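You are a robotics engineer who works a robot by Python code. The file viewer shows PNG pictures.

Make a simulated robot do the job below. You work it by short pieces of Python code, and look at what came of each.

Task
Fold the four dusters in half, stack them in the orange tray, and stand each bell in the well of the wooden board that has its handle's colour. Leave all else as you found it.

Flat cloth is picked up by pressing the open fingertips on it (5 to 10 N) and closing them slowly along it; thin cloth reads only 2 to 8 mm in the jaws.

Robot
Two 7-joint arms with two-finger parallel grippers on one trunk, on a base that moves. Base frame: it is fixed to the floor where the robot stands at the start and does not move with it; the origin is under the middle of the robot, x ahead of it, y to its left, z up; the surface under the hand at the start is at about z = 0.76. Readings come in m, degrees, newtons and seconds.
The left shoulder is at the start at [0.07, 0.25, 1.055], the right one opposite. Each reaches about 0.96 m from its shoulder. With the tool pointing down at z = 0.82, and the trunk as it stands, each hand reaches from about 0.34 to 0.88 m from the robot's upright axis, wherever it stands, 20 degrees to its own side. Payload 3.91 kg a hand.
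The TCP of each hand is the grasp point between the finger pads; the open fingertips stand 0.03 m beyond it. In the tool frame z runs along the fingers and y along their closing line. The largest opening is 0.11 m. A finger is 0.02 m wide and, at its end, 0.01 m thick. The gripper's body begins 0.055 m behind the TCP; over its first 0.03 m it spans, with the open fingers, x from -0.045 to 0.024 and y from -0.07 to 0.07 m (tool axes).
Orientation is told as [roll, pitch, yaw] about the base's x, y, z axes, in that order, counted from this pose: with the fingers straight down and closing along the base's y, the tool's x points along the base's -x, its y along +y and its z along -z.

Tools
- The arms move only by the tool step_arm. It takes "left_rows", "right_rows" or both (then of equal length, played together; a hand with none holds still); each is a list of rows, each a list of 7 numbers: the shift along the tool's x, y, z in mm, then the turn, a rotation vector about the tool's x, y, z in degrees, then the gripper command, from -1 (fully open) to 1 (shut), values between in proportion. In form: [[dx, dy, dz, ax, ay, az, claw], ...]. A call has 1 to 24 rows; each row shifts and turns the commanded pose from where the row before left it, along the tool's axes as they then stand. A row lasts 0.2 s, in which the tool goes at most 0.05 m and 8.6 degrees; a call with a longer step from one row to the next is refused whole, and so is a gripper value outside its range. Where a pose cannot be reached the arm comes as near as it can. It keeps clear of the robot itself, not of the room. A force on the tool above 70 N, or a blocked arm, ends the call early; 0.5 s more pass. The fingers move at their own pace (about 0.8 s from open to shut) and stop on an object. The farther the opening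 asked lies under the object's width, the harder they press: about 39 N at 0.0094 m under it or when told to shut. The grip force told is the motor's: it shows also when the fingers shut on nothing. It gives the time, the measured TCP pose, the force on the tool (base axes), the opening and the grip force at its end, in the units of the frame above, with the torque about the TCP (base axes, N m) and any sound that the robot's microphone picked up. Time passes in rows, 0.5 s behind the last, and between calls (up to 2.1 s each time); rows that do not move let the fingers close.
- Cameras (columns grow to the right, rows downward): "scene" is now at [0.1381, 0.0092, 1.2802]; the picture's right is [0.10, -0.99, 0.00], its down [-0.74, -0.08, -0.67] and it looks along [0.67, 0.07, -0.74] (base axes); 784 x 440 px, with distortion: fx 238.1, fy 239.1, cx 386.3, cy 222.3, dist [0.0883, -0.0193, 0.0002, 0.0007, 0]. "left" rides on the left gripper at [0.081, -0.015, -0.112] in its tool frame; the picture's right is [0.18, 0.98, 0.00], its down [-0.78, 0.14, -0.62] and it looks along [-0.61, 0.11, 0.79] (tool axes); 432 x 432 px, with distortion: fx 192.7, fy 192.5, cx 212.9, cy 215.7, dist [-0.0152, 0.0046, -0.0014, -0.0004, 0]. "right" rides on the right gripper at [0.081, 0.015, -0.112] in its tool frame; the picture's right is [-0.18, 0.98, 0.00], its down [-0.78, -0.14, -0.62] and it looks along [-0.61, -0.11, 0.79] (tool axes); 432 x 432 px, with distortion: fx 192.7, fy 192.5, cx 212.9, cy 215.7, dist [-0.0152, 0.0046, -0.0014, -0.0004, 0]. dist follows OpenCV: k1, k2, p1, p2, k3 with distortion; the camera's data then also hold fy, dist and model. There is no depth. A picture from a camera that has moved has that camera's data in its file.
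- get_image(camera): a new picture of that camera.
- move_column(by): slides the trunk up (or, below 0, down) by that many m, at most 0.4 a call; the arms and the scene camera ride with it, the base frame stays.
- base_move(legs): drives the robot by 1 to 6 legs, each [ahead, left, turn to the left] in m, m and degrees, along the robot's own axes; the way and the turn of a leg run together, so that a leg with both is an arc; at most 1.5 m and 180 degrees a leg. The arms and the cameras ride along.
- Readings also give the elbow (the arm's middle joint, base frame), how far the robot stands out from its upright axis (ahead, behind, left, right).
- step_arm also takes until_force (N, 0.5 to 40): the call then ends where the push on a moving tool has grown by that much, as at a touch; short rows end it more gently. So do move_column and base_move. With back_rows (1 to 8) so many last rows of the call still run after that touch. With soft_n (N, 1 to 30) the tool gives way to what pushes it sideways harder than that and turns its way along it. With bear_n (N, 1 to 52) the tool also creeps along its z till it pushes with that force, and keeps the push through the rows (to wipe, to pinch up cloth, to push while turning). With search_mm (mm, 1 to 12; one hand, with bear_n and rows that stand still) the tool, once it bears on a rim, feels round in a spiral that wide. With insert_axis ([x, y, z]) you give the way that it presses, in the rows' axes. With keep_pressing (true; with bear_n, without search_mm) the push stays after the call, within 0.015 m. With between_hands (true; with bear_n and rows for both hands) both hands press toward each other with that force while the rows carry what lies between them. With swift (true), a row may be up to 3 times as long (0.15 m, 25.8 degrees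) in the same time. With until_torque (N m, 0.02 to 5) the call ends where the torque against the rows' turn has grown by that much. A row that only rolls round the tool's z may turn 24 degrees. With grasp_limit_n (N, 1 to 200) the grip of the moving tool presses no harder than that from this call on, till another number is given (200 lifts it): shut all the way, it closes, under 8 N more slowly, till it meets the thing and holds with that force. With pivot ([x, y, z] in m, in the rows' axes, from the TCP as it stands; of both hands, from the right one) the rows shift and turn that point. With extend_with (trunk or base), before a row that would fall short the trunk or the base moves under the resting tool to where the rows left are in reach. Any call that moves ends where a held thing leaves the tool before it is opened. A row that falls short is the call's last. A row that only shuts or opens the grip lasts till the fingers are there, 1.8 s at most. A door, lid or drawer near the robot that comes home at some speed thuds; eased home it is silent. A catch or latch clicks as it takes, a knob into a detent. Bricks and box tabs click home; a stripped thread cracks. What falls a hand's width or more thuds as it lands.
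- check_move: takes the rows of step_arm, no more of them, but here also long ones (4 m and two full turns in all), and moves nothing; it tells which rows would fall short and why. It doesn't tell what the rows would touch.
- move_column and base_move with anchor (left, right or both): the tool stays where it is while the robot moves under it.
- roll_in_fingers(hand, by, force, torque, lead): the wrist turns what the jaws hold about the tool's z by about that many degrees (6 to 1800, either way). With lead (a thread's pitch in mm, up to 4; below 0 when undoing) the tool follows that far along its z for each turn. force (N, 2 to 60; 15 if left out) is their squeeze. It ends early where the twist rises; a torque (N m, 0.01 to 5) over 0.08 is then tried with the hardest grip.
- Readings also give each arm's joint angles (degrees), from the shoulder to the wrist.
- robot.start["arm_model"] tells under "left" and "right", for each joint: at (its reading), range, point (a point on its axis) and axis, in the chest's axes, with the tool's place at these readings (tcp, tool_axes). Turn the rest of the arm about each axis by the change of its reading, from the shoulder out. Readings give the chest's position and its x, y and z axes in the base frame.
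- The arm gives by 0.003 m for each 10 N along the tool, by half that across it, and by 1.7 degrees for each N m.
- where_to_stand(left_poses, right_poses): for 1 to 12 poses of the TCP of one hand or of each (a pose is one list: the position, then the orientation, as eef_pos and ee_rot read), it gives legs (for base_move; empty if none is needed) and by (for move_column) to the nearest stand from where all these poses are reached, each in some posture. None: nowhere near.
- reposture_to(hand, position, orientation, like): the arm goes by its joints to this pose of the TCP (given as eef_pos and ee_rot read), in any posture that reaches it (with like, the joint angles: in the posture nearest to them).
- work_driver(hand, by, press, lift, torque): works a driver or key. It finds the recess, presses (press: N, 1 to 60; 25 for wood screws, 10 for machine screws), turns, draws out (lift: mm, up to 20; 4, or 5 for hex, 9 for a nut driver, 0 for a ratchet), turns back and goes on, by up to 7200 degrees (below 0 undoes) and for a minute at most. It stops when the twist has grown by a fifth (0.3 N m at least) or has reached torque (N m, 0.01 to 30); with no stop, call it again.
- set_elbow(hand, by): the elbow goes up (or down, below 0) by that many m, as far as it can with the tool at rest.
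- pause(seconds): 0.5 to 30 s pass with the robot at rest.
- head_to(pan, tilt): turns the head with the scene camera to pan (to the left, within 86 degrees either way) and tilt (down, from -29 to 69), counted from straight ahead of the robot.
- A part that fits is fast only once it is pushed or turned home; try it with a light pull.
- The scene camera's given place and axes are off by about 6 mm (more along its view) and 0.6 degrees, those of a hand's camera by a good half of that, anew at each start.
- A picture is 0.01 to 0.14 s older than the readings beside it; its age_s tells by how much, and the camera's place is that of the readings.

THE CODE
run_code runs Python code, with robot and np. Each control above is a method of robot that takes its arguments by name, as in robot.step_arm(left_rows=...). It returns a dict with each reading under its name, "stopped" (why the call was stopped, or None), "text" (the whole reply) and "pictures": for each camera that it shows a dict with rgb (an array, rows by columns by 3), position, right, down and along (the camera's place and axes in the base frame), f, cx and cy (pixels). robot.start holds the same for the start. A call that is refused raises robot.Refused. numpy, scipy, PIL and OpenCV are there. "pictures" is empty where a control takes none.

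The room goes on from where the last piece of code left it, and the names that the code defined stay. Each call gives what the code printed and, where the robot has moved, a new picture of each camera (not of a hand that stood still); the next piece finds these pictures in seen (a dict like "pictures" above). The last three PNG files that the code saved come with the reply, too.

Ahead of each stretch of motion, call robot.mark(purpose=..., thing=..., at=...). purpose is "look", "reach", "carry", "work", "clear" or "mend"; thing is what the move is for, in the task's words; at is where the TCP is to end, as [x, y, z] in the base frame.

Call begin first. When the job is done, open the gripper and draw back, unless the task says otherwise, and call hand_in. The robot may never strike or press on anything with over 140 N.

Request:
begin()

```text
The code runs in /workdir/runs/start0.
time: 0.0
left_eef_pos: [0.6139, 0.3243, 1.0222]
left_ee_rot: [0.1, 0.2, 0.6]
left_ft_force: [0.0, 0.0, 0.0]
left_wrist_torque: [0.0, 0.0, 0.0]
left_finger_gap: 0.1098
left_grasp_force: 0.0
left_joint angles: [114.3, 50.5, -101.2, 91.3, 105.4, -97.4, 40.9]
left_elbow: [0.318, 0.5459, 1.1629]
right_eef_pos: [0.6768, -0.1682, 0.9658]
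right_ee_rot: [-0.2, -0.4, -0.4]
right_ft_force: [0.0, 0.0, 0.0]
right_wrist_torque: [0.0, 0.0, 0.0]
right_finger_gap: 0.1098
right_grasp_force: 0.0
right_joint angles: [99.4, 30.7, -89.3, 80.3, 96.4, -96.5, 50.4]
right_elbow: [0.4189, -0.4372, 1.1131]
trunk travel left (down, up): [-0.49, 0.45]
robot x, y, heading: [-0.0004, 0.001, -0.1]
stands out: [0.73, 0.29, 0.62, 0.51]
chest position: [0.0047, 0.0007, 1.0551]
chest axes: [[1.0, 0.0, -0.0044], [0.0, 1.0, -0.0006], [0.0044, 0.0006, 1.0]]
head pan, tilt: [5.9, 47.7]
at 0 s; pictures: scene, right, left
```

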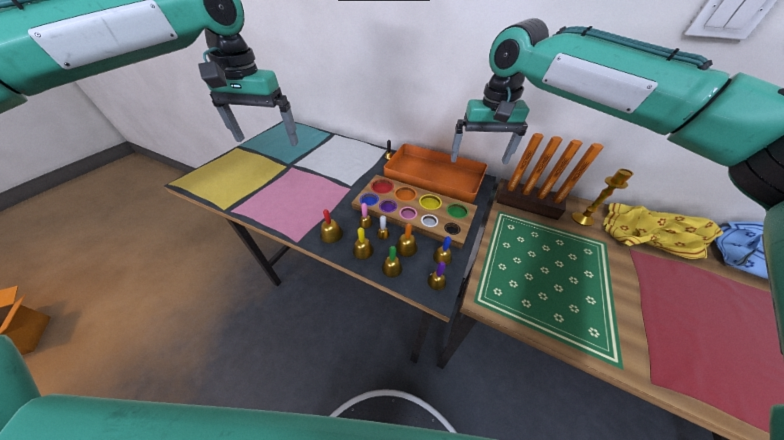

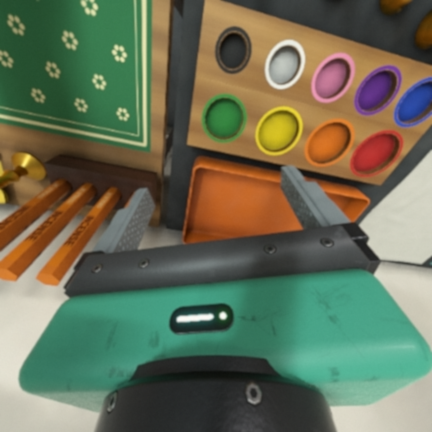

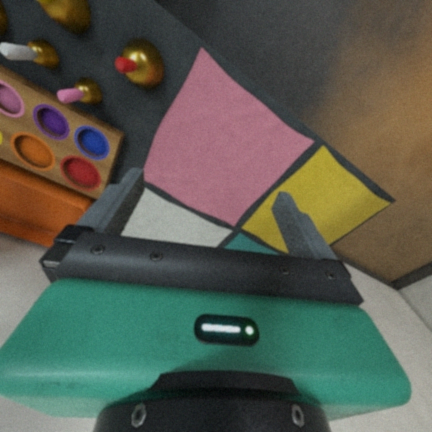

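```python
import numpy as np, cv2, json
from PIL import Image
st=robot.start
print(st.keys())
for k,v in st.items():
    if k not in ('pictures','text'): print(k, v)
for c,p in st['pictures'].items():
    print(c,{k:(v if k!='rgb' else v.shape) for k,v in p.items()})
def up(img,box=None,s=3):
    if box: img=img[box[1]:box[3],box[0]:box[2]]
    return cv2.resize(img,None,fx=s,fy=s,interpolation=cv2.INTER_CUBIC)
def save(n,img): Image.fromarray(img).save(n)
S0=st['pictures']['scene']
save('a.png',up(S0['rgb'],(290,120,520,330),5))
save('b.png',up(S0['rgb'],(150,100,420,270),5))
print([m for m in dir(robot) if not m.startswith('_')])
```

```text
dict_keys(['stopped', 'text', 'time', 'left_eef_pos', 'left_ee_rot', 'left_ft_force', 'left_wrist_torque', 'left_finger_gap', 'left_grasp_force', 'left_joint angles', 'left_elbow', 'right_eef_pos', 'right_ee_rot', 'right_ft_force', 'right_wrist_torque', 'right_finger_gap', 'right_grasp_force', 'right_joint angles', 'right_elbow', 'trunk travel left (down, up)', 'robot x, y, heading', 'stands out', 'chest position', 'chest axes', 'head pan, tilt', 'pictures', 'arm_model'])
stopped None
time 0.0
left_eef_pos [0.6139, 0.3243, 1.0222]
left_ee_rot [0.1, 0.2, 0.6]
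left_ft_force [0.0, 0.0, 0.0]
left_wrist_torque [0.0, 0.0, 0.0]
left_finger_gap 0.1098
left_grasp_force 0.0
left_joint angles [114.3, 50.5, -101.2, 91.3, 105.4, -97.4, 40.9]
left_elbow [0.318, 0.5459, 1.1629]
right_eef_pos [0.6768, -0.1682, 0.9658]
right_ee_rot [-0.2, -0.4, -0.4]
right_ft_force [0.0, 0.0, 0.0]
right_wrist_torque [0.0, 0.0, 0.0]
right_finger_gap 0.1098
right_grasp_force 0.0
right_joint angles [99.4, 30.7, -89.3, 80.3, 96.4, -96.5, 50.4]
right_elbow [0.4189, -0.4372, 1.1131]
trunk travel left (down, up) [-0.49, 0.45]
robot x, y, heading [-0.0004, 0.001, -0.1]
stands out [0.73, 0.29, 0.62, 0.51]
chest position [0.0047, 0.0007, 1.0551]
chest axes [[1.0, 0.0, -0.0044], [0.0, 1.0, -0.0006], [0.0044, 0.0006, 1.0]]
head pan, tilt [5.9, 47.7]
arm_model {'left': {'at': [114.26, 50.45, -101.15, 91.34, 105.35, -97.37, 40.94], 'range': [[-66.0, 170.0], [-23.0, 147.0], [-147.0, 147.0], [2.0, 144.0], [-164.0, 164.0], [-115.0, 115.0], [-172.0, 172.0]], 'point': [[0.0654, 0.1738, 0.0007], [0.0654, 0.2494, 0.0008], [0.1349, 0.3419, 0.0325], [0.3125, 0.5453, 0.1094], [0.4138, 0.4843, 0.1303], [0.6037, 0.3226, 0.1633], [0.604, 0.3228, 0.1083]], 'axis': [[0.0, -1.0, -0.0006], [-0.4149, -0.0005, 0.9099], [-0.5793, -0.7709, -0.2646], [0.2714, 0.1237, -0.9545], [-0.7548, 0.6426, -0.1313], [-0.6477, -0.7619, -0.0055], [-0.0059, -0.0022, 1.0]], 'slides': [False, False, False, False, False, False, False], 'tcp': [0.6048, 0.3231, -0.0267], 'tool_axes': [[-0.9999, -0.01, -0.0059], [-0.01, 0.9999, 0.0022], [0.0059, 0.0022, -1.0]]}, 'right': {'at': [99.36, 30.69, -89.28, 80.27, 96.43, -96.46, 50.36], 'range': [[-66.0, 170.0], [-23.0, 147.0], [-147.0, 147.0], [2.0, 144.0], [-164.0, 164.0], [-115.0, 115.0], [-172.0, 172.0]], 'point': [[0.0654, -0.175, 0.0005], [0.0654, -0.2506, 0.0005],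 [0.1671, -0.3119, 0.0177], [0.4146, -0.4376, 0.0597], [0.505, -0.3604, 0.0765], [0.6653, -0.1689, 0.1069], [0.6662, -0.1691, 0.0519]], 'axis': [[0.0, -1.0, -0.0006], [0.1669, 0.0006, -0.986], [0.8479, -0.5104, 0.1432], [-0.1732, -0.0113, 0.9848], [0.6372, 0.7611, 0.1208], [0.7656, -0.6431, 0.0135], [0.0157, -0.0022, -0.9999]], 'slides': [False, False, False, False, False, False, False], 'tcp': [0.6683, -0.1693, -0.0831], 'tool_axes': [[-0.9999, 0.0066, -0.0157], [0.0067, 1.0, -0.0021], [0.0157, -0.0022, -0.9999]]}}
scene {'position': array([0.1381, 0.0092, 1.2802]), 'right': array([ 1.021e-01, -9.948e-01,  1.000e-04]), 'down': array([-0.7391, -0.076 , -0.6693]), 'along': array([ 0.6658,  0.0683, -0.743 ]), 'f': 238.1, 'cx': 386.3, 'cy': 222.3, 'fy': 239.1, 'dist': array([ 0.0883, -0.0193,  0.0002,  0.0007,  0.    ]), 'model': 'radial', 'age_s': 0.029, 'rgb': (440, 784, 3)}
right {'position': array([ 0.5952, -0.1518,  1.0768]), 'right': array([ 0.1844,  0.9828, -0.0016]), 'down': array([ 0.7705, -0.1436,  0.621 ]), 'along': array([ 0.6101, -0.1158, -0.7838]), 'f': 192.7, 'cx': 212.9, 'cy': 215.7, 'fy': 192.5, 'dist': array([-0.0152,  0.0046, -0.0014, -0.0004,  0.    ]), 'model': 'radial', 'age_s': 0.051, 'rgb': (432, 432, 3)}
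left {'position': array([0.5338, 0.3088, 1.1344]), 'right': array([-0.1884,  0.9821,  0.0018]), 'down': array([0.7759, 0.1477, 0.6132]), 'along': array([ 0.6021,  0.117 , -0.7898]), 'f': 192.7, 'cx': 212.9, 'cy': 215.7, 'fy': 192.5, 'dist': array([-0.0152,  0.0046, -0.0014, -0.0004,  0.    ]), 'model': 'radial', 'age_s': 0.045, 'rgb': (432, 432, 3)}
['Refused', 'start']
at 0 s; pictures: a.png, b.png
```

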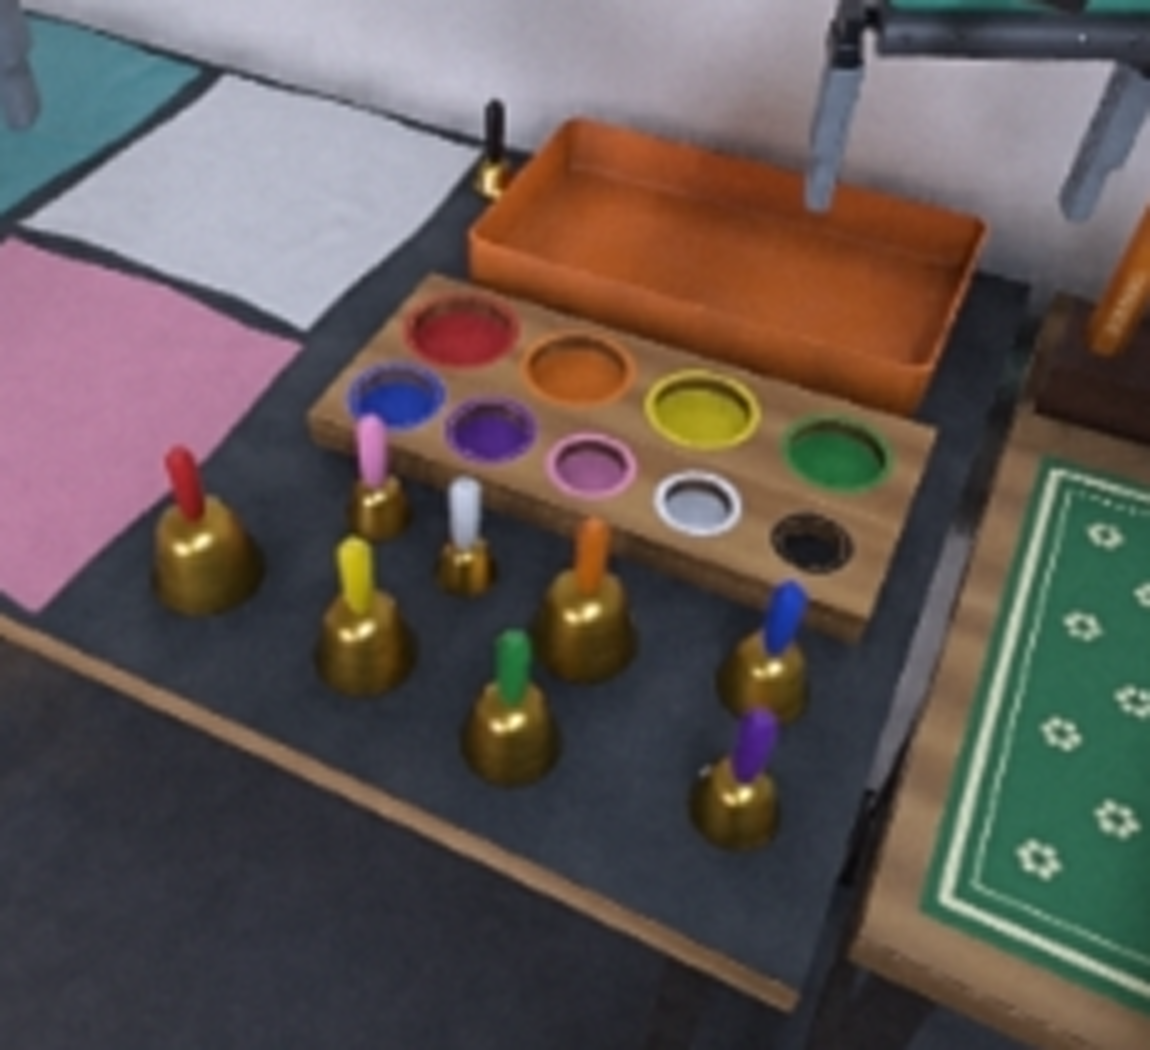

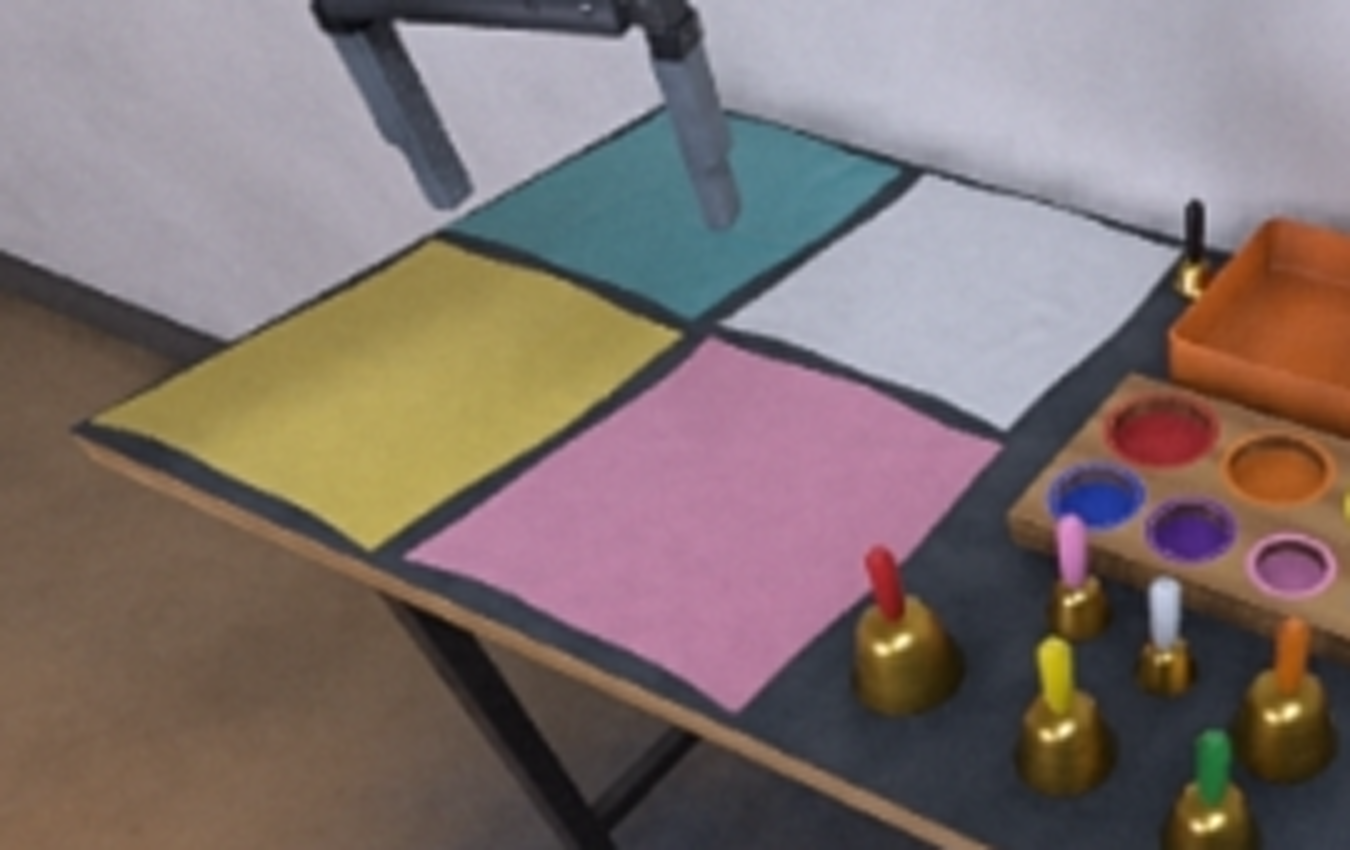

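```python
from scipy.spatial.transform import Rotation as Rot
def Kd(p): return np.array([[p['f'],0,p['cx']],[0,p.get('fy',p['f']),p['cy']],[0,0,1.]]), np.array(p['dist'],float)
def Rc(p):
    R=np.array([p['right'],p['down'],p['along']],float).T
    u,s,vt=np.linalg.svd(R); return u@vt
def ray(p,uv):
    K,d=Kd(p)
    uv=np.array(uv,float).reshape(-1,1,2)
    n=cv2.undistortPointsIter(uv,K,d,None,None,(cv2.TERM_CRITERIA_COUNT|cv2.TERM_CRITERIA_EPS,100,1e-9)).reshape(-1,2)
    v=np.c_[n,np.ones(len(n))]@Rc(p).T
    return v/np.linalg.norm(v,axis=1,keepdims=True)
def onz(p,uv,z):
    v=ray(p,uv); o=np.array(p['position']); t=(z-o[2])/v[:,2]
    r=o+v*t[:,None]
    return r[0] if np.ndim(uv)==1 else r
def proj(p,P):
    P=np.array(P,float); one=P.ndim==1; P=P.reshape(-1,3)
    c=(P-np.array(p['position']))@Rc(p)
    x=c[:,0]/c[:,2]; y=c[:,1]/c[:,2]; r2=x*x+y*y
    k1,k2,p1,p2,k3=p['dist']
    f=1+k1*r2+k2*r2**2+k3*r2**3
    xd=x*f+2*p1*x*y+p2*(r2+2*x*x); yd=y*f+p1*(r2+2*y*y)+2*p2*x*y
    uv=np.c_[p['f']*xd+p['cx'],p.get('fy',p['f'])*yd+p['cy']]
    uv[(c[:,2]<=0)|(r2>3.6)]=-1e4
    return uv[0] if one else uv
def ortho(p,xr,yr,z,res=0.001,grid=0.05):
    xs=np.arange(xr[1],xr[0],-res); ys=np.arange(yr[1],yr[0],-res)
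    X,Y=np.meshgrid(xs,ys,indexing='ij')
    uv=proj(p,np.c_[X.ravel(),Y.ravel(),np.full(X.size,z)]).reshape(X.shape+(2,)).astype(np.float32)
    im=cv2.remap(p['rgb'],uv[...,0],uv[...,1],cv2.INTER_CUBIC)
    if grid:
        ov=im.copy()
        for x in np.arange(np.ceil(xr[0]/grid)*grid,xr[1],grid):
            r=int(round((xr[1]-x)/res)); cv2.line(ov,(0,r),(im.shape[1],r),(255,255,255),1); cv2.putText(im,'%.2f'%x,(2,r-2),0,0.4,(255,255,0),1);cv2.putText(ov,'%.2f'%x,(2,r-2),0,0.4,(255,255,0),1)
        for y in np.arange(np.ceil(yr[0]/grid)*grid,yr[1],grid):
            c=int(round((yr[1]-y)/res)); cv2.line(ov,(c,0),(c,im.shape[0]),(255,255,255),1); cv2.putText(im,'%.2f'%y,(c+2,12),0,0.4,(255,255,0),1);cv2.putText(ov,'%.2f'%y,(c+2,12),0,0.4,(255,255,0),1)
        im=cv2.addWeighted(im,0.75,ov,0.25,0)
    return im
def tri(obs):
    A=np.zeros((3,3));b=np.zeros(3)
    for p,uv in obs:
        v=ray(p,uv)[0]; M=np.eye(3)-np.outer(v,v); A+=M; b+=M@np.array(p['position'])
    P=np.linalg.solve(A,b)
    return P,[np.round(proj(p,P)-uv,1) for p,uv in obs]
L0=st['pictures']['left'];R0=st['pictures']['right']
save('a.png',ortho(S0,(0.2,1.2),(-0.45,0.95),0.76))
save('b.png',ortho(L0,(0.2,1.2),(-0.45,0.95),0.76))
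save('c.png',ortho(R0,(0.2,1.2),(-0.45,0.95),0.76))
```

```text
at 0 s; pictures: a.png, b.png, c.png
```

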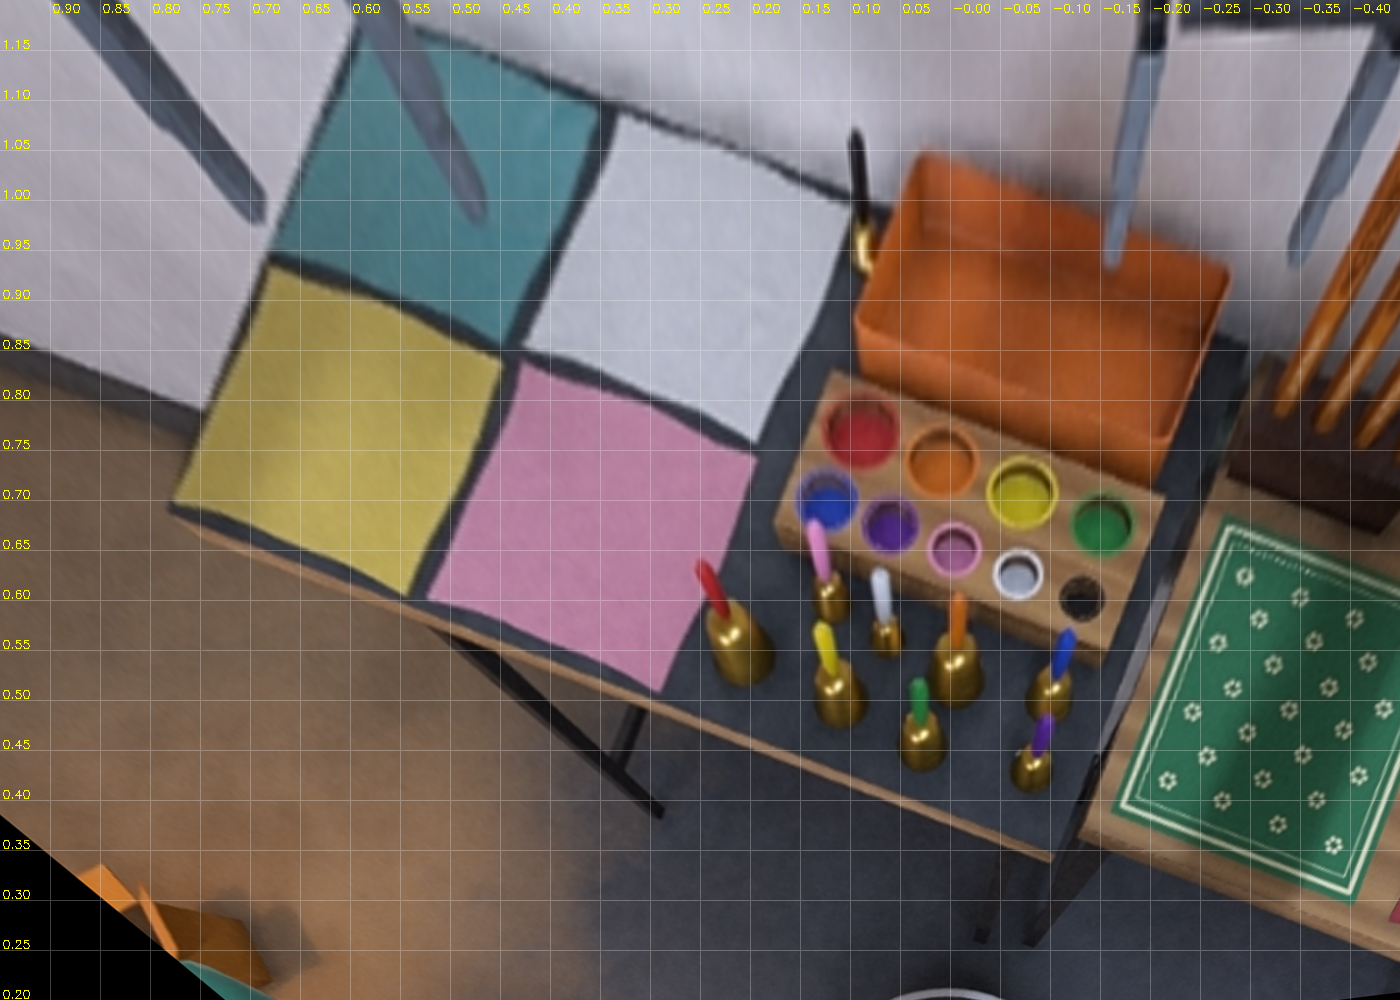

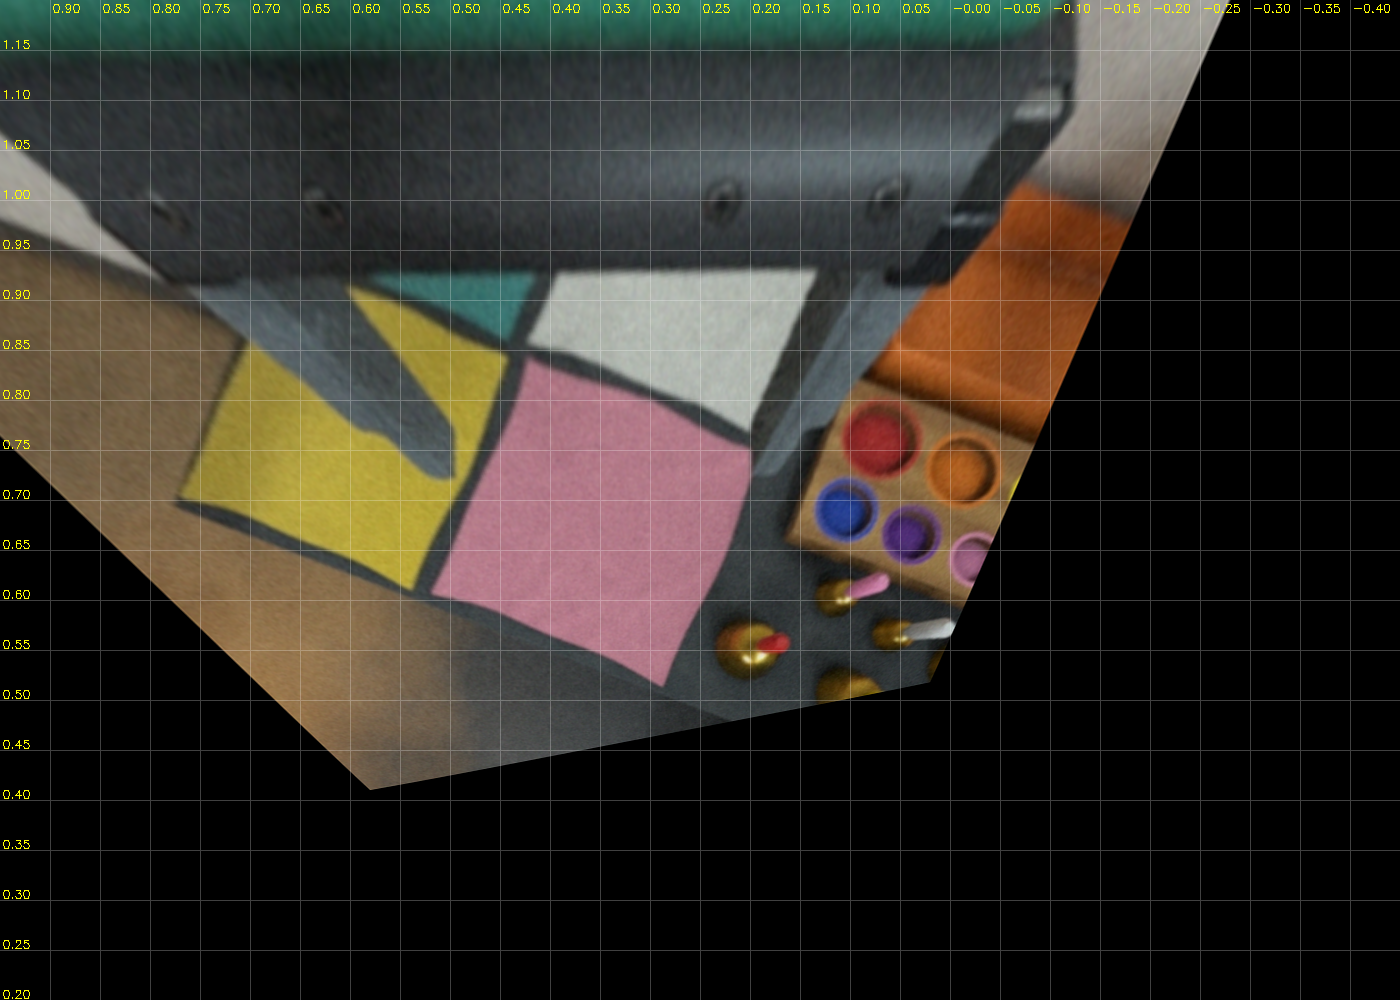

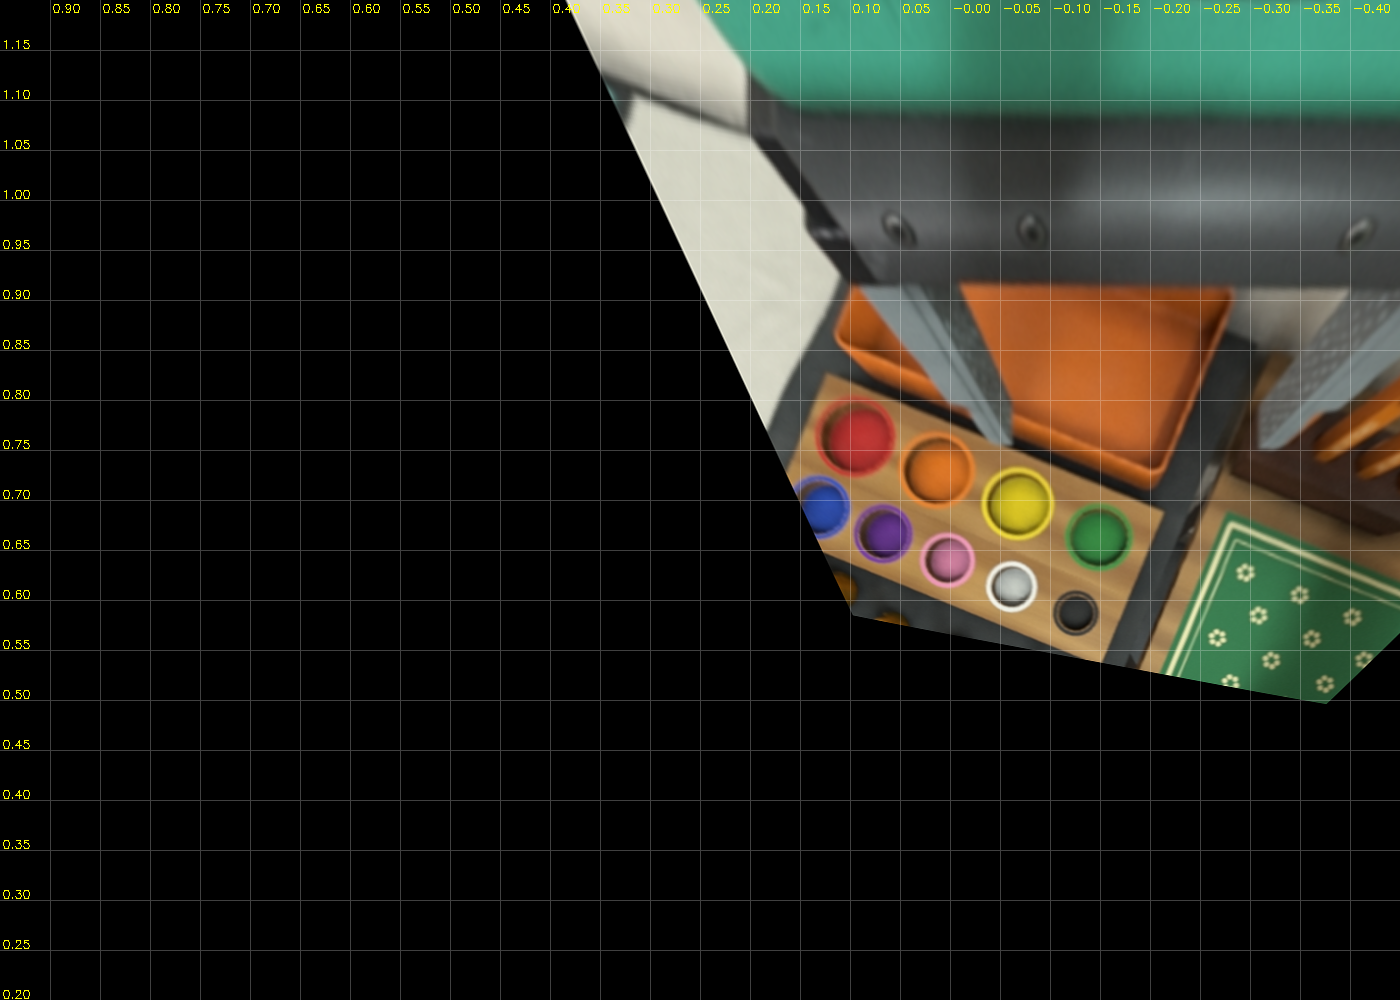

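```python
def crop(p,box,s=6,step=10):
    im=up(p['rgb'],box,s).copy(); ov=im.copy()
    for x in range((box[0]//step+1)*step,box[2],step):
        c=int((x-box[0]+0.5)*s); cv2.line(ov,(c,0),(c,im.shape[0]),(255,255,255),1)
        for t in (im,ov): cv2.putText(t,str(x),(c+2,12),0,0.4,(255,255,0),1)
    for y in range((box[1]//step+1)*step,box[3],step):
        r=int((y-box[1]+0.5)*s); cv2.line(ov,(0,r),(im.shape[1],r),(255,255,255),1)
        for t in (im,ov): cv2.putText(t,str(y),(2,r-2),0,0.4,(255,255,0),1)
    return cv2.addWeighted(im,0.8,ov,0.2,0)
for nm,uv in dict(fl=(164.5,185.5),fr=(448.5,320.5),br=(495,177)).items(): print(nm,onz(S0,uv,0.76))
for nm,uv in dict(legL=(278,285),legR=(414,361),legR2=(442,365),box=(35,350),box2=(50,318),skirt=(180,172),skirt2=(135,153)).items(): print(nm,onz(S0,uv,0.0))
save('a.png',crop(S0,(370,110,640,240),5))
save('b.png',crop(R0,(0,0,432,300),3,20))
save('c.png',crop(L0,(0,0,432,300),3,20))
```

```text
fl [0.68887186 0.78009947 0.76      ]
fr [ 0.34066538 -0.1022989   0.76      ]
br [ 0.85184276 -0.29570918  0.76      ]
legL [0.74067015 0.69758917 0.        ]
legR [ 0.43522837 -0.09017854  0.        ]
legR2 [ 0.43428011 -0.21844089  0.        ]
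box [0.34091493 1.64979228 0.        ]
box2 [0.48022307 1.72686546 0.        ]
skirt [1.67116966 1.90695249 0.        ]
skirt2 [1.88258728 2.45019536 0.        ]
at 0 s; pictures: a.png, b.png, c.png
```

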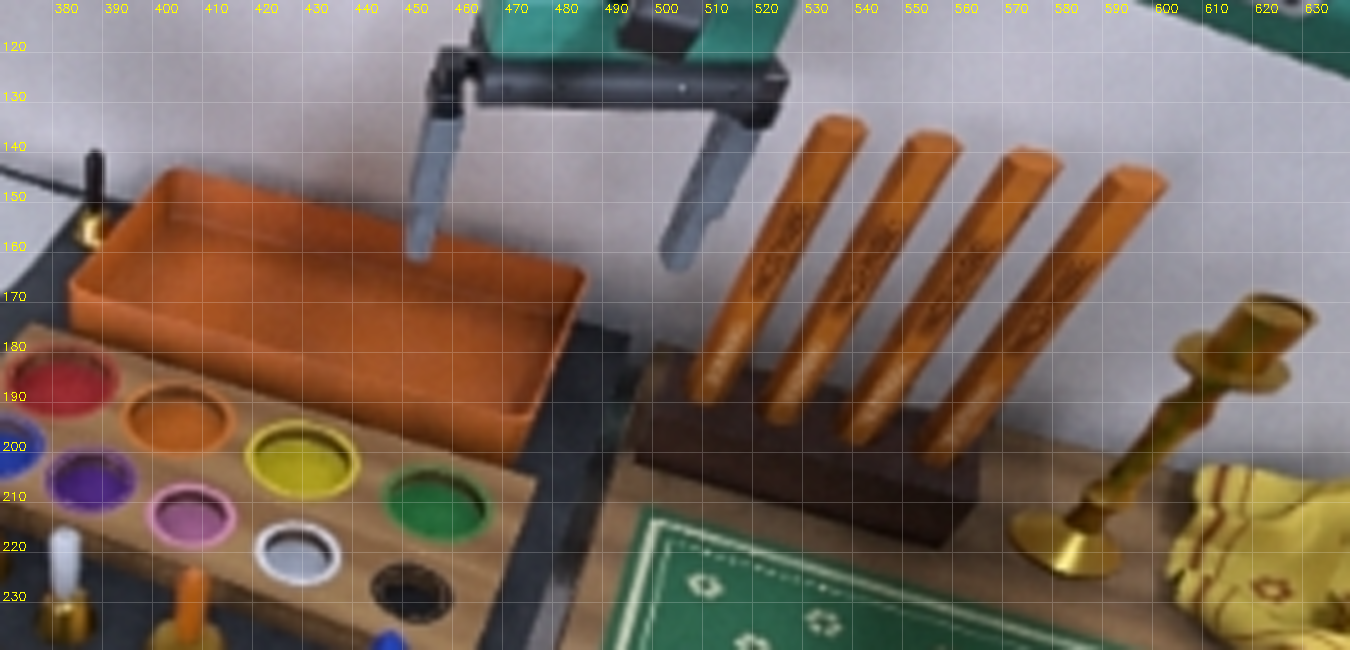

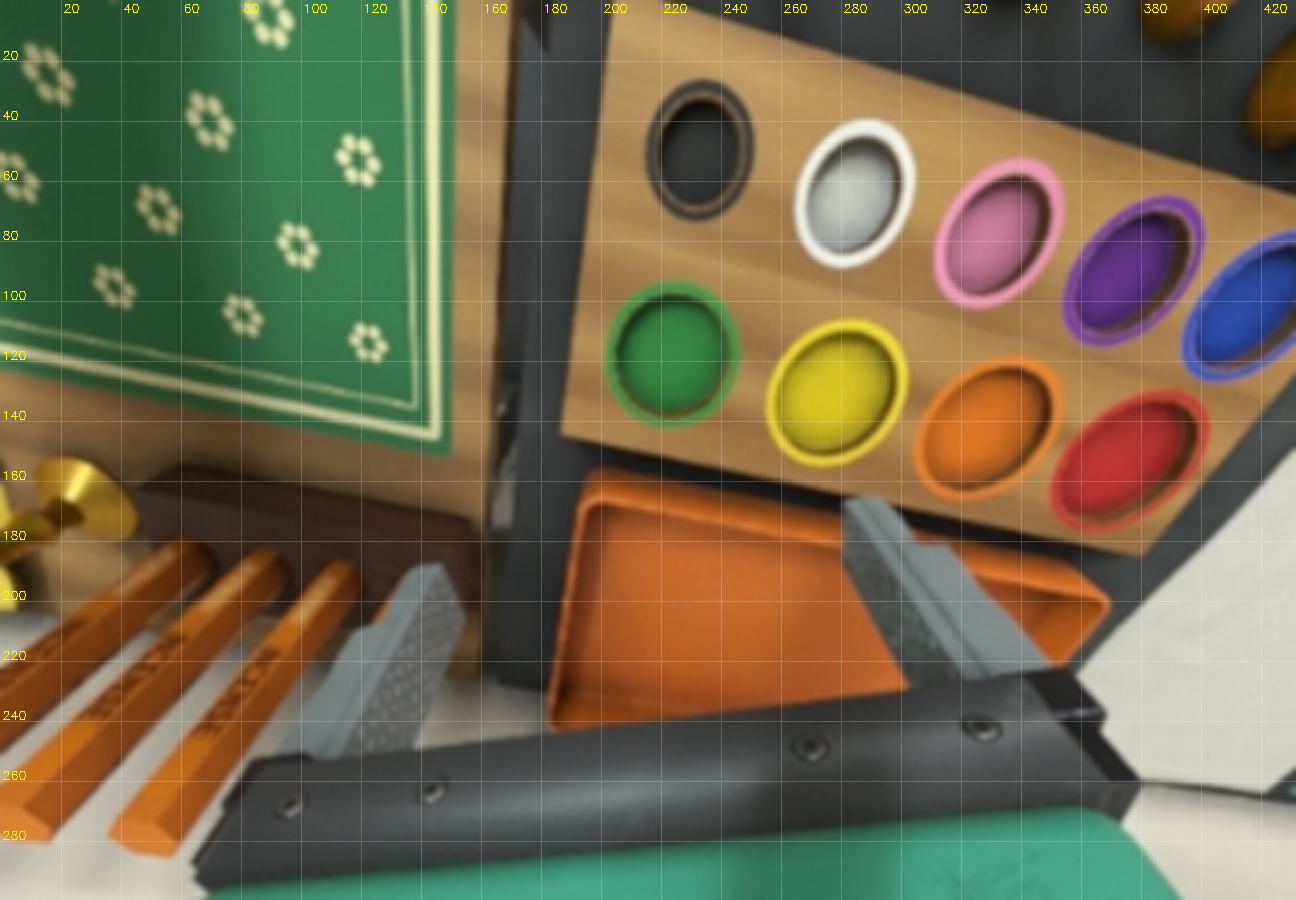

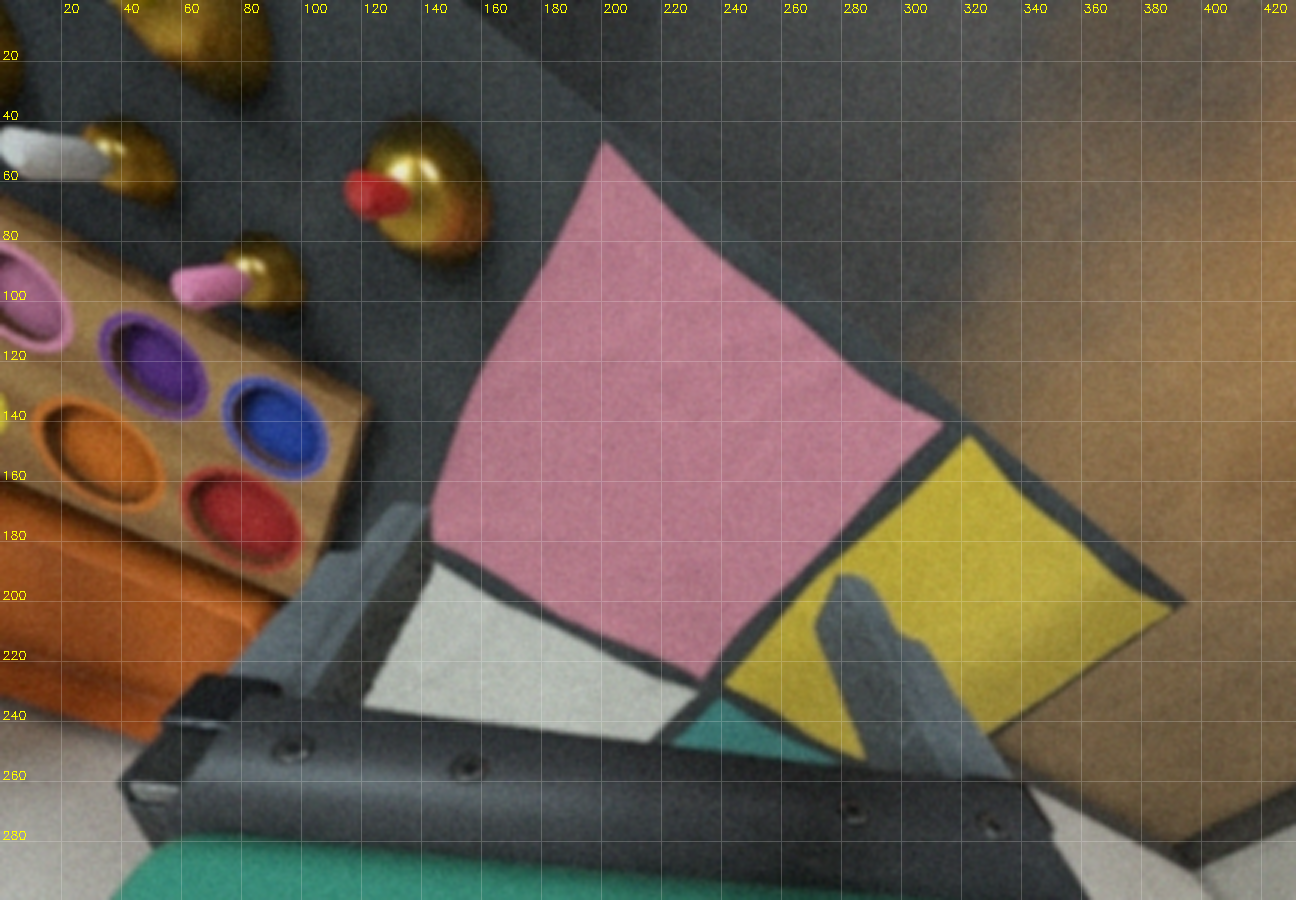

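```python
fl=onz(S0,(164.5,185.5),0.76); fr=onz(S0,(448.5,320.5),0.76)
V=(fl-fr); V/=np.linalg.norm(V); U=np.array([V[1],-V[0],0]); TH=np.degrees(np.arctan2(U[1],U[0])); print('table heading',TH)
def T(P): P=np.array(P,float); return np.stack([P@U,P@V,P[...,2]],-1)
def B(u,v,z): return u*U+v*V+np.array([0,0,z])
np.set_printoptions(precision=4,suppress=True,linewidth=150)
def pt(n,obs):
    P,r=tri(obs); print(n,T(P),r)
pt('pink nr',[(S0,(296.8,242.3)),(L0,(201,46))])
pt('pink nl',[(S0,(230,210.8)),(L0,(314.5,141))])
pt('pink fl',[(S0,(291.3,166.6)),(L0,(233.5,226.5))])
pt('tray nr rim',[(S0,(475,192.5)),(R0,(194.5,166))])
pt('tray nl rim',[(S0,(383.5,166.5)),(R0,(368.5,200.5))])
pt('tray fr rim',[(S0,(486,164)),(R0,(183,241))])
pt('board fr',[(S0,(476.7,205.5)),(R0,(186.3,144.5))])
pt('board fl',[(S0,(376,174.5)),(R0,(380.3,184.5)),(L0,(99,197))])
pt('board nl',[(S0,(351.3,201.5)),(L0,(119,133))])
pt('red top',[(S0,(325.3,211.5)),(L0,(121,64))])
pt('pink top',[(S0,(363.8,204.8)),(L0,(62,95))])
pt('white top',[(S0,(382.4,217.5)),(L0,(6,49))])
pt('incense',[(S0,(537.5,135.3)),(R0,(48,279))])
pt('green cloth',[(S0,(500.5,213.5)),(R0,(145,145))])
for nm,uv in dict(legL=(278,285),legR=(414,361),legR2=(442,365),box=(35,350),box2=(50,318),skirt=(180,172),skirt2=(135,153)).items(): print(nm,T(onz(S0,uv,0.0)))
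print(T(fl),T(fr),T(onz(S0,(495,177),0.76)))
print('tray fl rim',T(onz(S0,(404.5,143.5),0.80)), 'black bell',T(onz(S0,(388,156),0.765)))
save('a.png',crop(S0,(120,130,340,310),5))
save('b.png',crop(S0,(320,290,500,440),5))
```

```text
table heading -21.53487072451225
pink nr [0.3691 0.4572 0.7571] [array([ 1. , -0.4]), array([ 1.6, -1.1])]
pink nl [0.3712 0.7109 0.7562] [array([ 1.1, -0. ]), array([ 1.6, -0.3])]
pink fl [0.6222 0.7006 0.7656] [array([ 0.8, -0.6]), array([ 1.1, -0.9])]
tray nr rim [0.7329 0.0745 0.8049] [array([0.6, 0.1]), array([1.2, 0.1])]
tray nl rim [0.7471 0.3924 0.7871] [array([0.1, 0.2]), array([0.3, 0.3])]
tray fr rim [0.8969 0.0754 0.8032] [array([1.5, 0.1]), array([ 2.3, -0.1])]
board fr [0.7134 0.0568 0.7761] [array([0.6, 0.1]), array([1.1, 0.1])]
board fl [0.711  0.3976 0.777 ] [array([ 1.4, -0.2]), array([ 1.5, -3.3]), array([1.3, 2.1])]
board nl [0.5451 0.3959 0.7873] [array([-0.,  0.]), array([-0.1,  0.1])]
red top [0.4357 0.3924 0.8473] [array([ 0.9, -0.7]), array([ 1.9, -1.6])]
pink top [0.515  0.3289 0.831 ] [array([ 0.4, -0.5]), array([ 1. , -0.9])]
white top [0.5006 0.2638 0.8268] [array([ 0.5, -0.6]), array([ 1.4, -1.2])]
incense [ 0.7313 -0.0038  1.005 ] [array([ 1. , -1.5]), array([ 3.3, -5.1])]
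green cloth [ 0.734  -0.0124  0.7561] [array([ 0.3, -0. ]), array([ 0.5, -0. ])]
legL [0.4329 0.9208 0.    ]
legR [0.4379 0.0759 0.    ]
legR2 [ 0.4841 -0.0438  0.    ]
box [-0.2885  1.6598  0.    ]
box2 [-0.1872  1.7826  0.    ]
skirt [0.8545 2.3873 0.    ]
skirt2 [0.8518 2.9702 0.    ]
[0.3544 0.9785 0.76  ] [0.3544 0.0299 0.76  ] [0.9009 0.0376 0.76  ]
tray fl rim [0.8982 0.3819 0.8   ] black bell [0.8438 0.4244 0.765 ]
at 0 s; pictures: a.png, b.png
```

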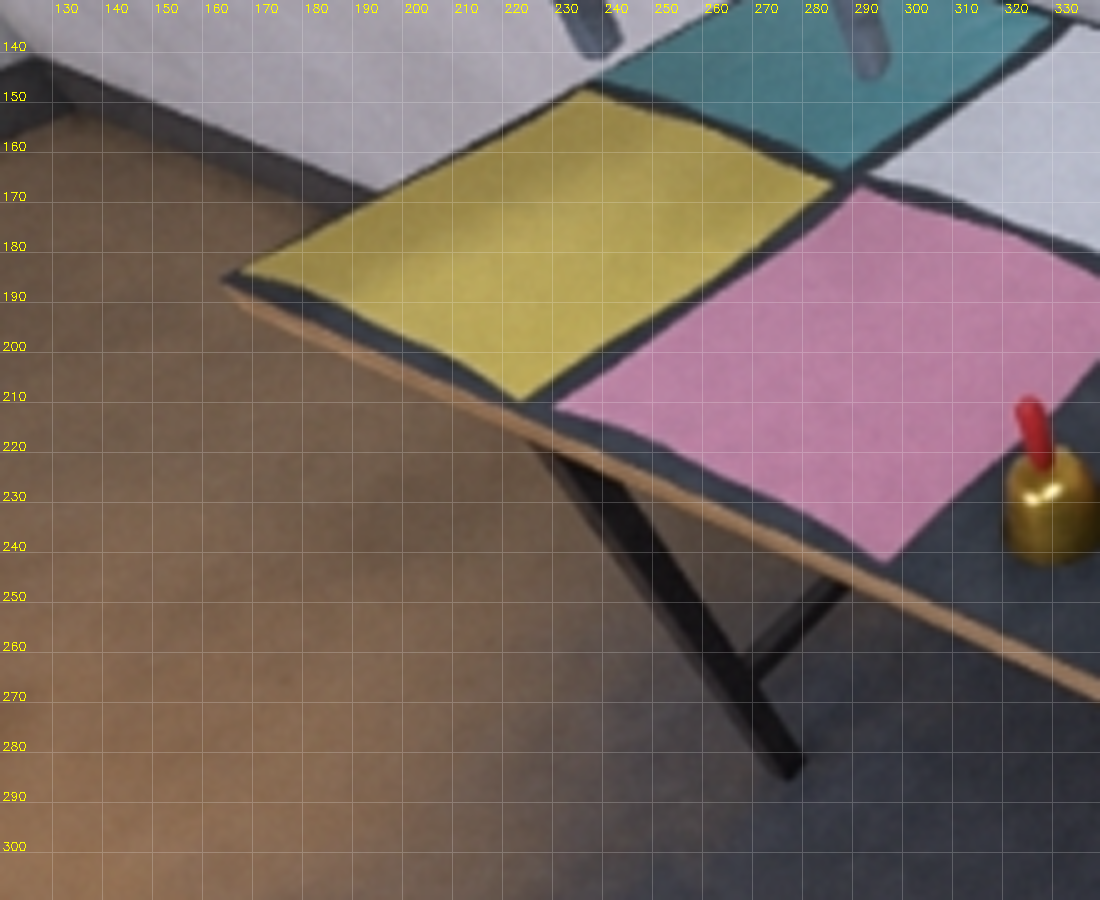

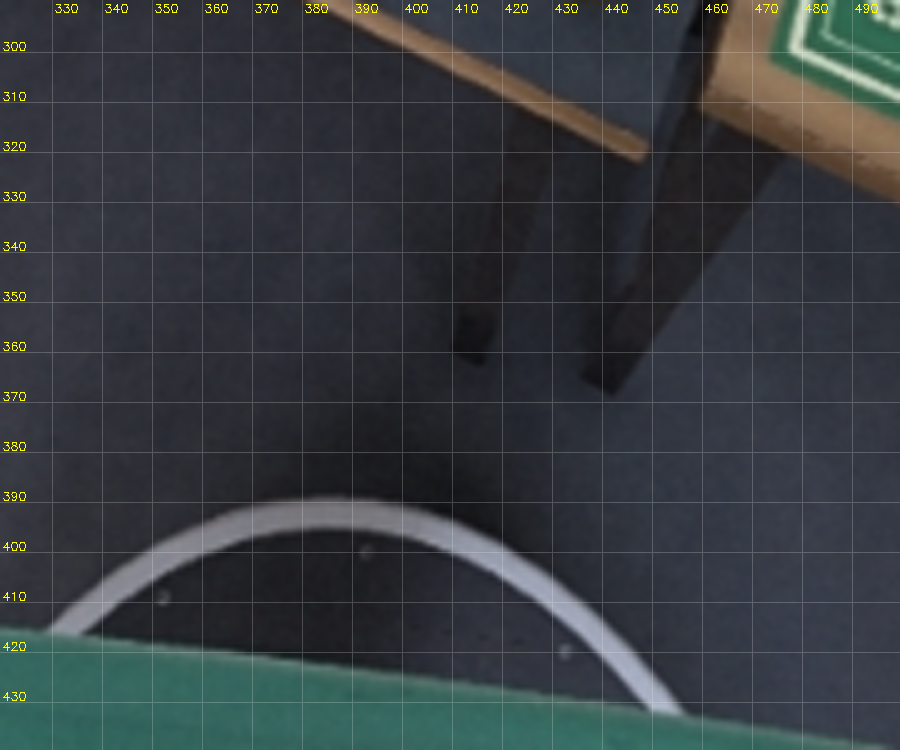

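```python
from scipy.optimize import least_squares
from scipy.spatial.transform import Slerp
RREF=np.diag([-1.,1,-1])
def R_of(rpy): return Rot.from_euler('xyz',rpy,degrees=True).as_matrix()@RREF
def rpy_of(R): return Rot.from_matrix(R@RREF.T).as_euler('xyz',degrees=True)
def RT(yaw,tilt=0,side=0):
    # yaw in the table frame, tilt: fingers lean toward the wall; side: fingers lean to the left
    return Rot.from_rotvec(U*np.radians(side)).as_matrix()@Rot.from_rotvec(-V*np.radians(tilt)).as_matrix()@R_of([0,0,TH+yaw])
AM=st['arm_model']
def fk(hand,q):
    m=AM[hand]; R=np.eye(3); t=np.zeros(3); pts=[]
    for i in range(7):
        p=np.array(m['point'][i]); a=np.array(m['axis'][i]); a=a/np.linalg.norm(a)
        pts.append(R@p+t)
        Ri=Rot.from_rotvec(a*np.radians(q[i]-m['at'][i])).as_matrix()
        t=R@(p-Ri@p)+t; R=R@Ri
    return R@np.array(m['tcp'])+t, R@np.array(m['tool_axes']).T, np.array(pts)
def ik(hand,P,Rw,stand,q0,zc=1.055):
    u0,v0,h=stand; C=B(u0,v0,zc); Rb=Rot.from_euler('z',TH+h,degrees=True).as_matrix()
    Pc=Rb.T@(P-C); Rl=Rb.T@Rw; rg=np.array(AM[hand]['range'])
    def f(q):
        p,R,_=fk(hand,q)
        return np.r_[(p-Pc)*1000,np.degrees(Rot.from_matrix(R@Rl.T).as_rotvec())*3,(q-q0)*0.01]
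    s=least_squares(f,np.clip(q0,rg[:,0]+4,rg[:,1]-4),bounds=(rg[:,0]+3,rg[:,1]-3))
    return s.x,np.linalg.norm(s.fun[:6])
qL=np.array(st['left_joint angles']);qR=np.array(st['right_joint angles'])
cases={'pink':(0.495,0.585,0.79,0),'white':(0.755,0.585,0.79,0),'yellow':(0.495,0.855,0.79,0),'teal':(0.755,0.855,0.79,0),'tray1':(0.854,0.23,0.89,45),'tray2':(0.76,0.23,0.80,28)}
for stand in [(0.12,0.545,0),(0.06,0.42,0),(0.06,0.70,0)]:
    print(stand)
    for n,(u,v,z,t) in cases.items():
        a,ea=ik('left',B(u,v+0.1,z),RT(-90,t),stand,qL); b,eb=ik('right',B(u,v-0.1,z),RT(90,t),stand,qR)
        print(' ',n,np.round(a),round(ea,1),np.round(b),round(eb,1))
```

```text
(0.12, 0.545, 0)
  pink [  95.   41. -110.  134.   81.  -75.    4.] 0.0 [  87.   28. -101.  129.   80.  -82.   11.] 0.0
  white [  92.   30. -105.   87.   93.  -76.  -33.] 0.0 [ 86.  21. -96.  83.  88. -82. -28.] 0.0
  yellow [ 101.   88. -115.  131.   81.  -79.  -46.] 0.0 [ 86. -12. -98.  93.  86. -83.  15.] 0.0
  teal [  94.   55. -108.   85.   94.  -76.  -61.] 0.0 [ 85. -19. -96.  40.  90. -84. -30.] 0.0
  tray1 [ 101.  -19. -117.   52.   71.  -61.   -6.] 0.0 [  98.   61. -106.   93.   62.  -45.  -43.] 0.0
  tray2 [  95.  -16. -113.   63.   77.  -66.   -4.] 0.0 [  91.   66. -105.  101.   68.  -55.  -46.] 0.0
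(0.06, 0.42, 0)
  pink [  98.   60. -113.  127.   83.  -75.  -23.] 0.0 [ 86.  10. -98. 107.  84. -83.   7.] 0.0
  white [  91.   37. -105.   75.   95.  -77.  -52.] 0.0 [ 85.  -1. -95.  52.  89. -83. -36.] 0.0
  yellow [ 102.   89. -114.  110.   86.  -79.  -69.] 0.0 [ 78. -20. -90.  72.  77. -81.   2.] 40.1
  teal [  90.   51. -105.   57.   98.  -78.  -85.] 0.0 [ 81. -20. -90.  41.  81. -64. -28.] 92.4
  tray1 [ 101.   -4. -117.   61.   68.  -56.  -10.] 0.0 [  99.   43. -109.   85.   60.  -47.  -31.] 0.0
  tray2 [  96.   -0. -113.   72.   74.  -63.  -10.] 0.0 [  93.   48. -107.   94.   67.  -57.  -34.] 0.0
(0.06, 0.7, 0)
  pink [  93.   16. -105.  113.   87.  -76.    6.] 0.0 [  88.   54. -101.  127.   81.  -81.  -16.] 0.0
  white [  89.    5. -103.   60.   96.  -79.  -36.] 0.0 [ 86.  33. -95.  75.  89. -82. -47.] 0.0
  yellow [  98.   58. -113.  128.   83.  -75.  -21.] 0.0 [ 86.  12. -98. 108.  84. -83.   7.] 0.0
  teal [  91.   36. -105.   75.   95.  -77.  -51.] 0.0 [ 85.   0. -95.  54.  89. -83. -36.] 0.0
  tray1 [ 84. -20. -90.  44.  41. -48. -17.] 106.6 [ 87.  59. -90.  64.  85. -42. -83.] 0.0
  tray2 [ 78. -20. -90.  50.  51. -57. -16.] 90.6 [ 84.  65. -95.  74.  85. -52. -79.] 0.0
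at 0 s; pictures: none, as the robot has not moved
```

```python
LAST=st
def show(r,h=('left','right')):
    global LAST; LAST=r
    print('t',r['time'],'stopped',r['stopped'])
    for k in h:
        print(' ',k,'T',T(r[k+'_eef_pos']),'rot',r[k+'_ee_rot'],'F',r[k+'_ft_force'],'gap',r[k+'_finger_gap'],'gf',r[k+'_grasp_force'],'q',r[k+'_joint angles'])
    for ln in r['text'].split('\n'):
        if any(w in ln.lower() for w in ('sound','heard','short','slip','left the')): print('  !',ln)
def drive_leg(u,v,h=0):
    x,y,hd=LAST['robot x, y, heading']
    D=(B(u,v,0)-np.array([x,y,0])); th=TH+h-hd
    k=1 if abs(th)<1e-3 else np.radians(th/2)/np.sin(np.radians(th/2))
    d=Rot.from_euler('z',-(hd+th/2),degrees=True).apply(D)*k
    return [float(d[0]),float(d[1]),float(th)]
leg=drive_leg(0.06,0.42); print(leg)
robot.mark(purpose='reach',thing='pink duster',at=B(0.495,0.585,0.80).tolist())
r=robot.base_move(legs=[leg]); show(r); print(r['text'])
x,y,hd=r['robot x, y, heading']; print(T([x,y,0]),hd-TH)
```

```text
[0.13844545049715307, 0.40295427755158775, -21.434870724512248]
t 3.0 stopped None
  left T [0.6768 0.7456 1.0222] rot [0.0, 0.2, -21.2] F [0.0, 0.0, -0.2] gap 0.1098 gf 0.1 q [114.2, 50.5, -101.1, 91.2, 105.4, -97.4, 40.9]
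  right T [0.7375 0.2524 0.9662] rot [-0.3, -0.3, -22.1] F [0.2, 0.0, 0.0] gap 0.1098 gf 0.0 q [99.4, 30.7, -89.3, 80.2, 96.5, -96.5, 50.3]
time: 3.0
left_eef_pos: [0.9032, 0.4451, 1.0222]
left_ee_rot: [0.0, 0.2, -21.2]
left_ft_force: [0.0, 0.0, -0.2]
left_wrist_torque: [0.0, 0.0, 0.0]
left_finger_gap: 0.1098
left_grasp_force: 0.1
left_joint angles: [114.2, 50.5, -101.1, 91.2, 105.4, -97.4, 40.9]
left_elbow: [0.71, 0.76, 1.1629]
right_eef_pos: [0.7787, -0.0359, 0.9662]
right_ee_rot: [-0.3, -0.3, -22.1]
right_ft_force: [0.2, 0.0, 0.0]
right_wrist_torque: [0.01, 0.02, 0.0]
right_finger_gap: 0.1098
right_grasp_force: 0.0
right_joint angles: [99.4, 30.7, -89.3, 80.2, 96.5, -96.5, 50.3]
right_elbow: [0.44, -0.19, 1.1128]
trunk travel left (down, up): [-0.49, 0.45]
robot x, y, heading: [0.2096, 0.3712, -21.8]
stands out: [0.73, 0.29, 0.62, 0.51]
chest position: [0.2169, 0.3702, 1.0549]
chest axes: [[0.9288, -0.3706, -0.0045], [0.3706, 0.9288, -0.001], [0.0045, -0.0007, 1.0]]
head pan, tilt: [5.9, 47.7]
[0.0587 0.4222 0.    ] -0.26512927548775167
at 3 s; pictures: scene, right, left
```

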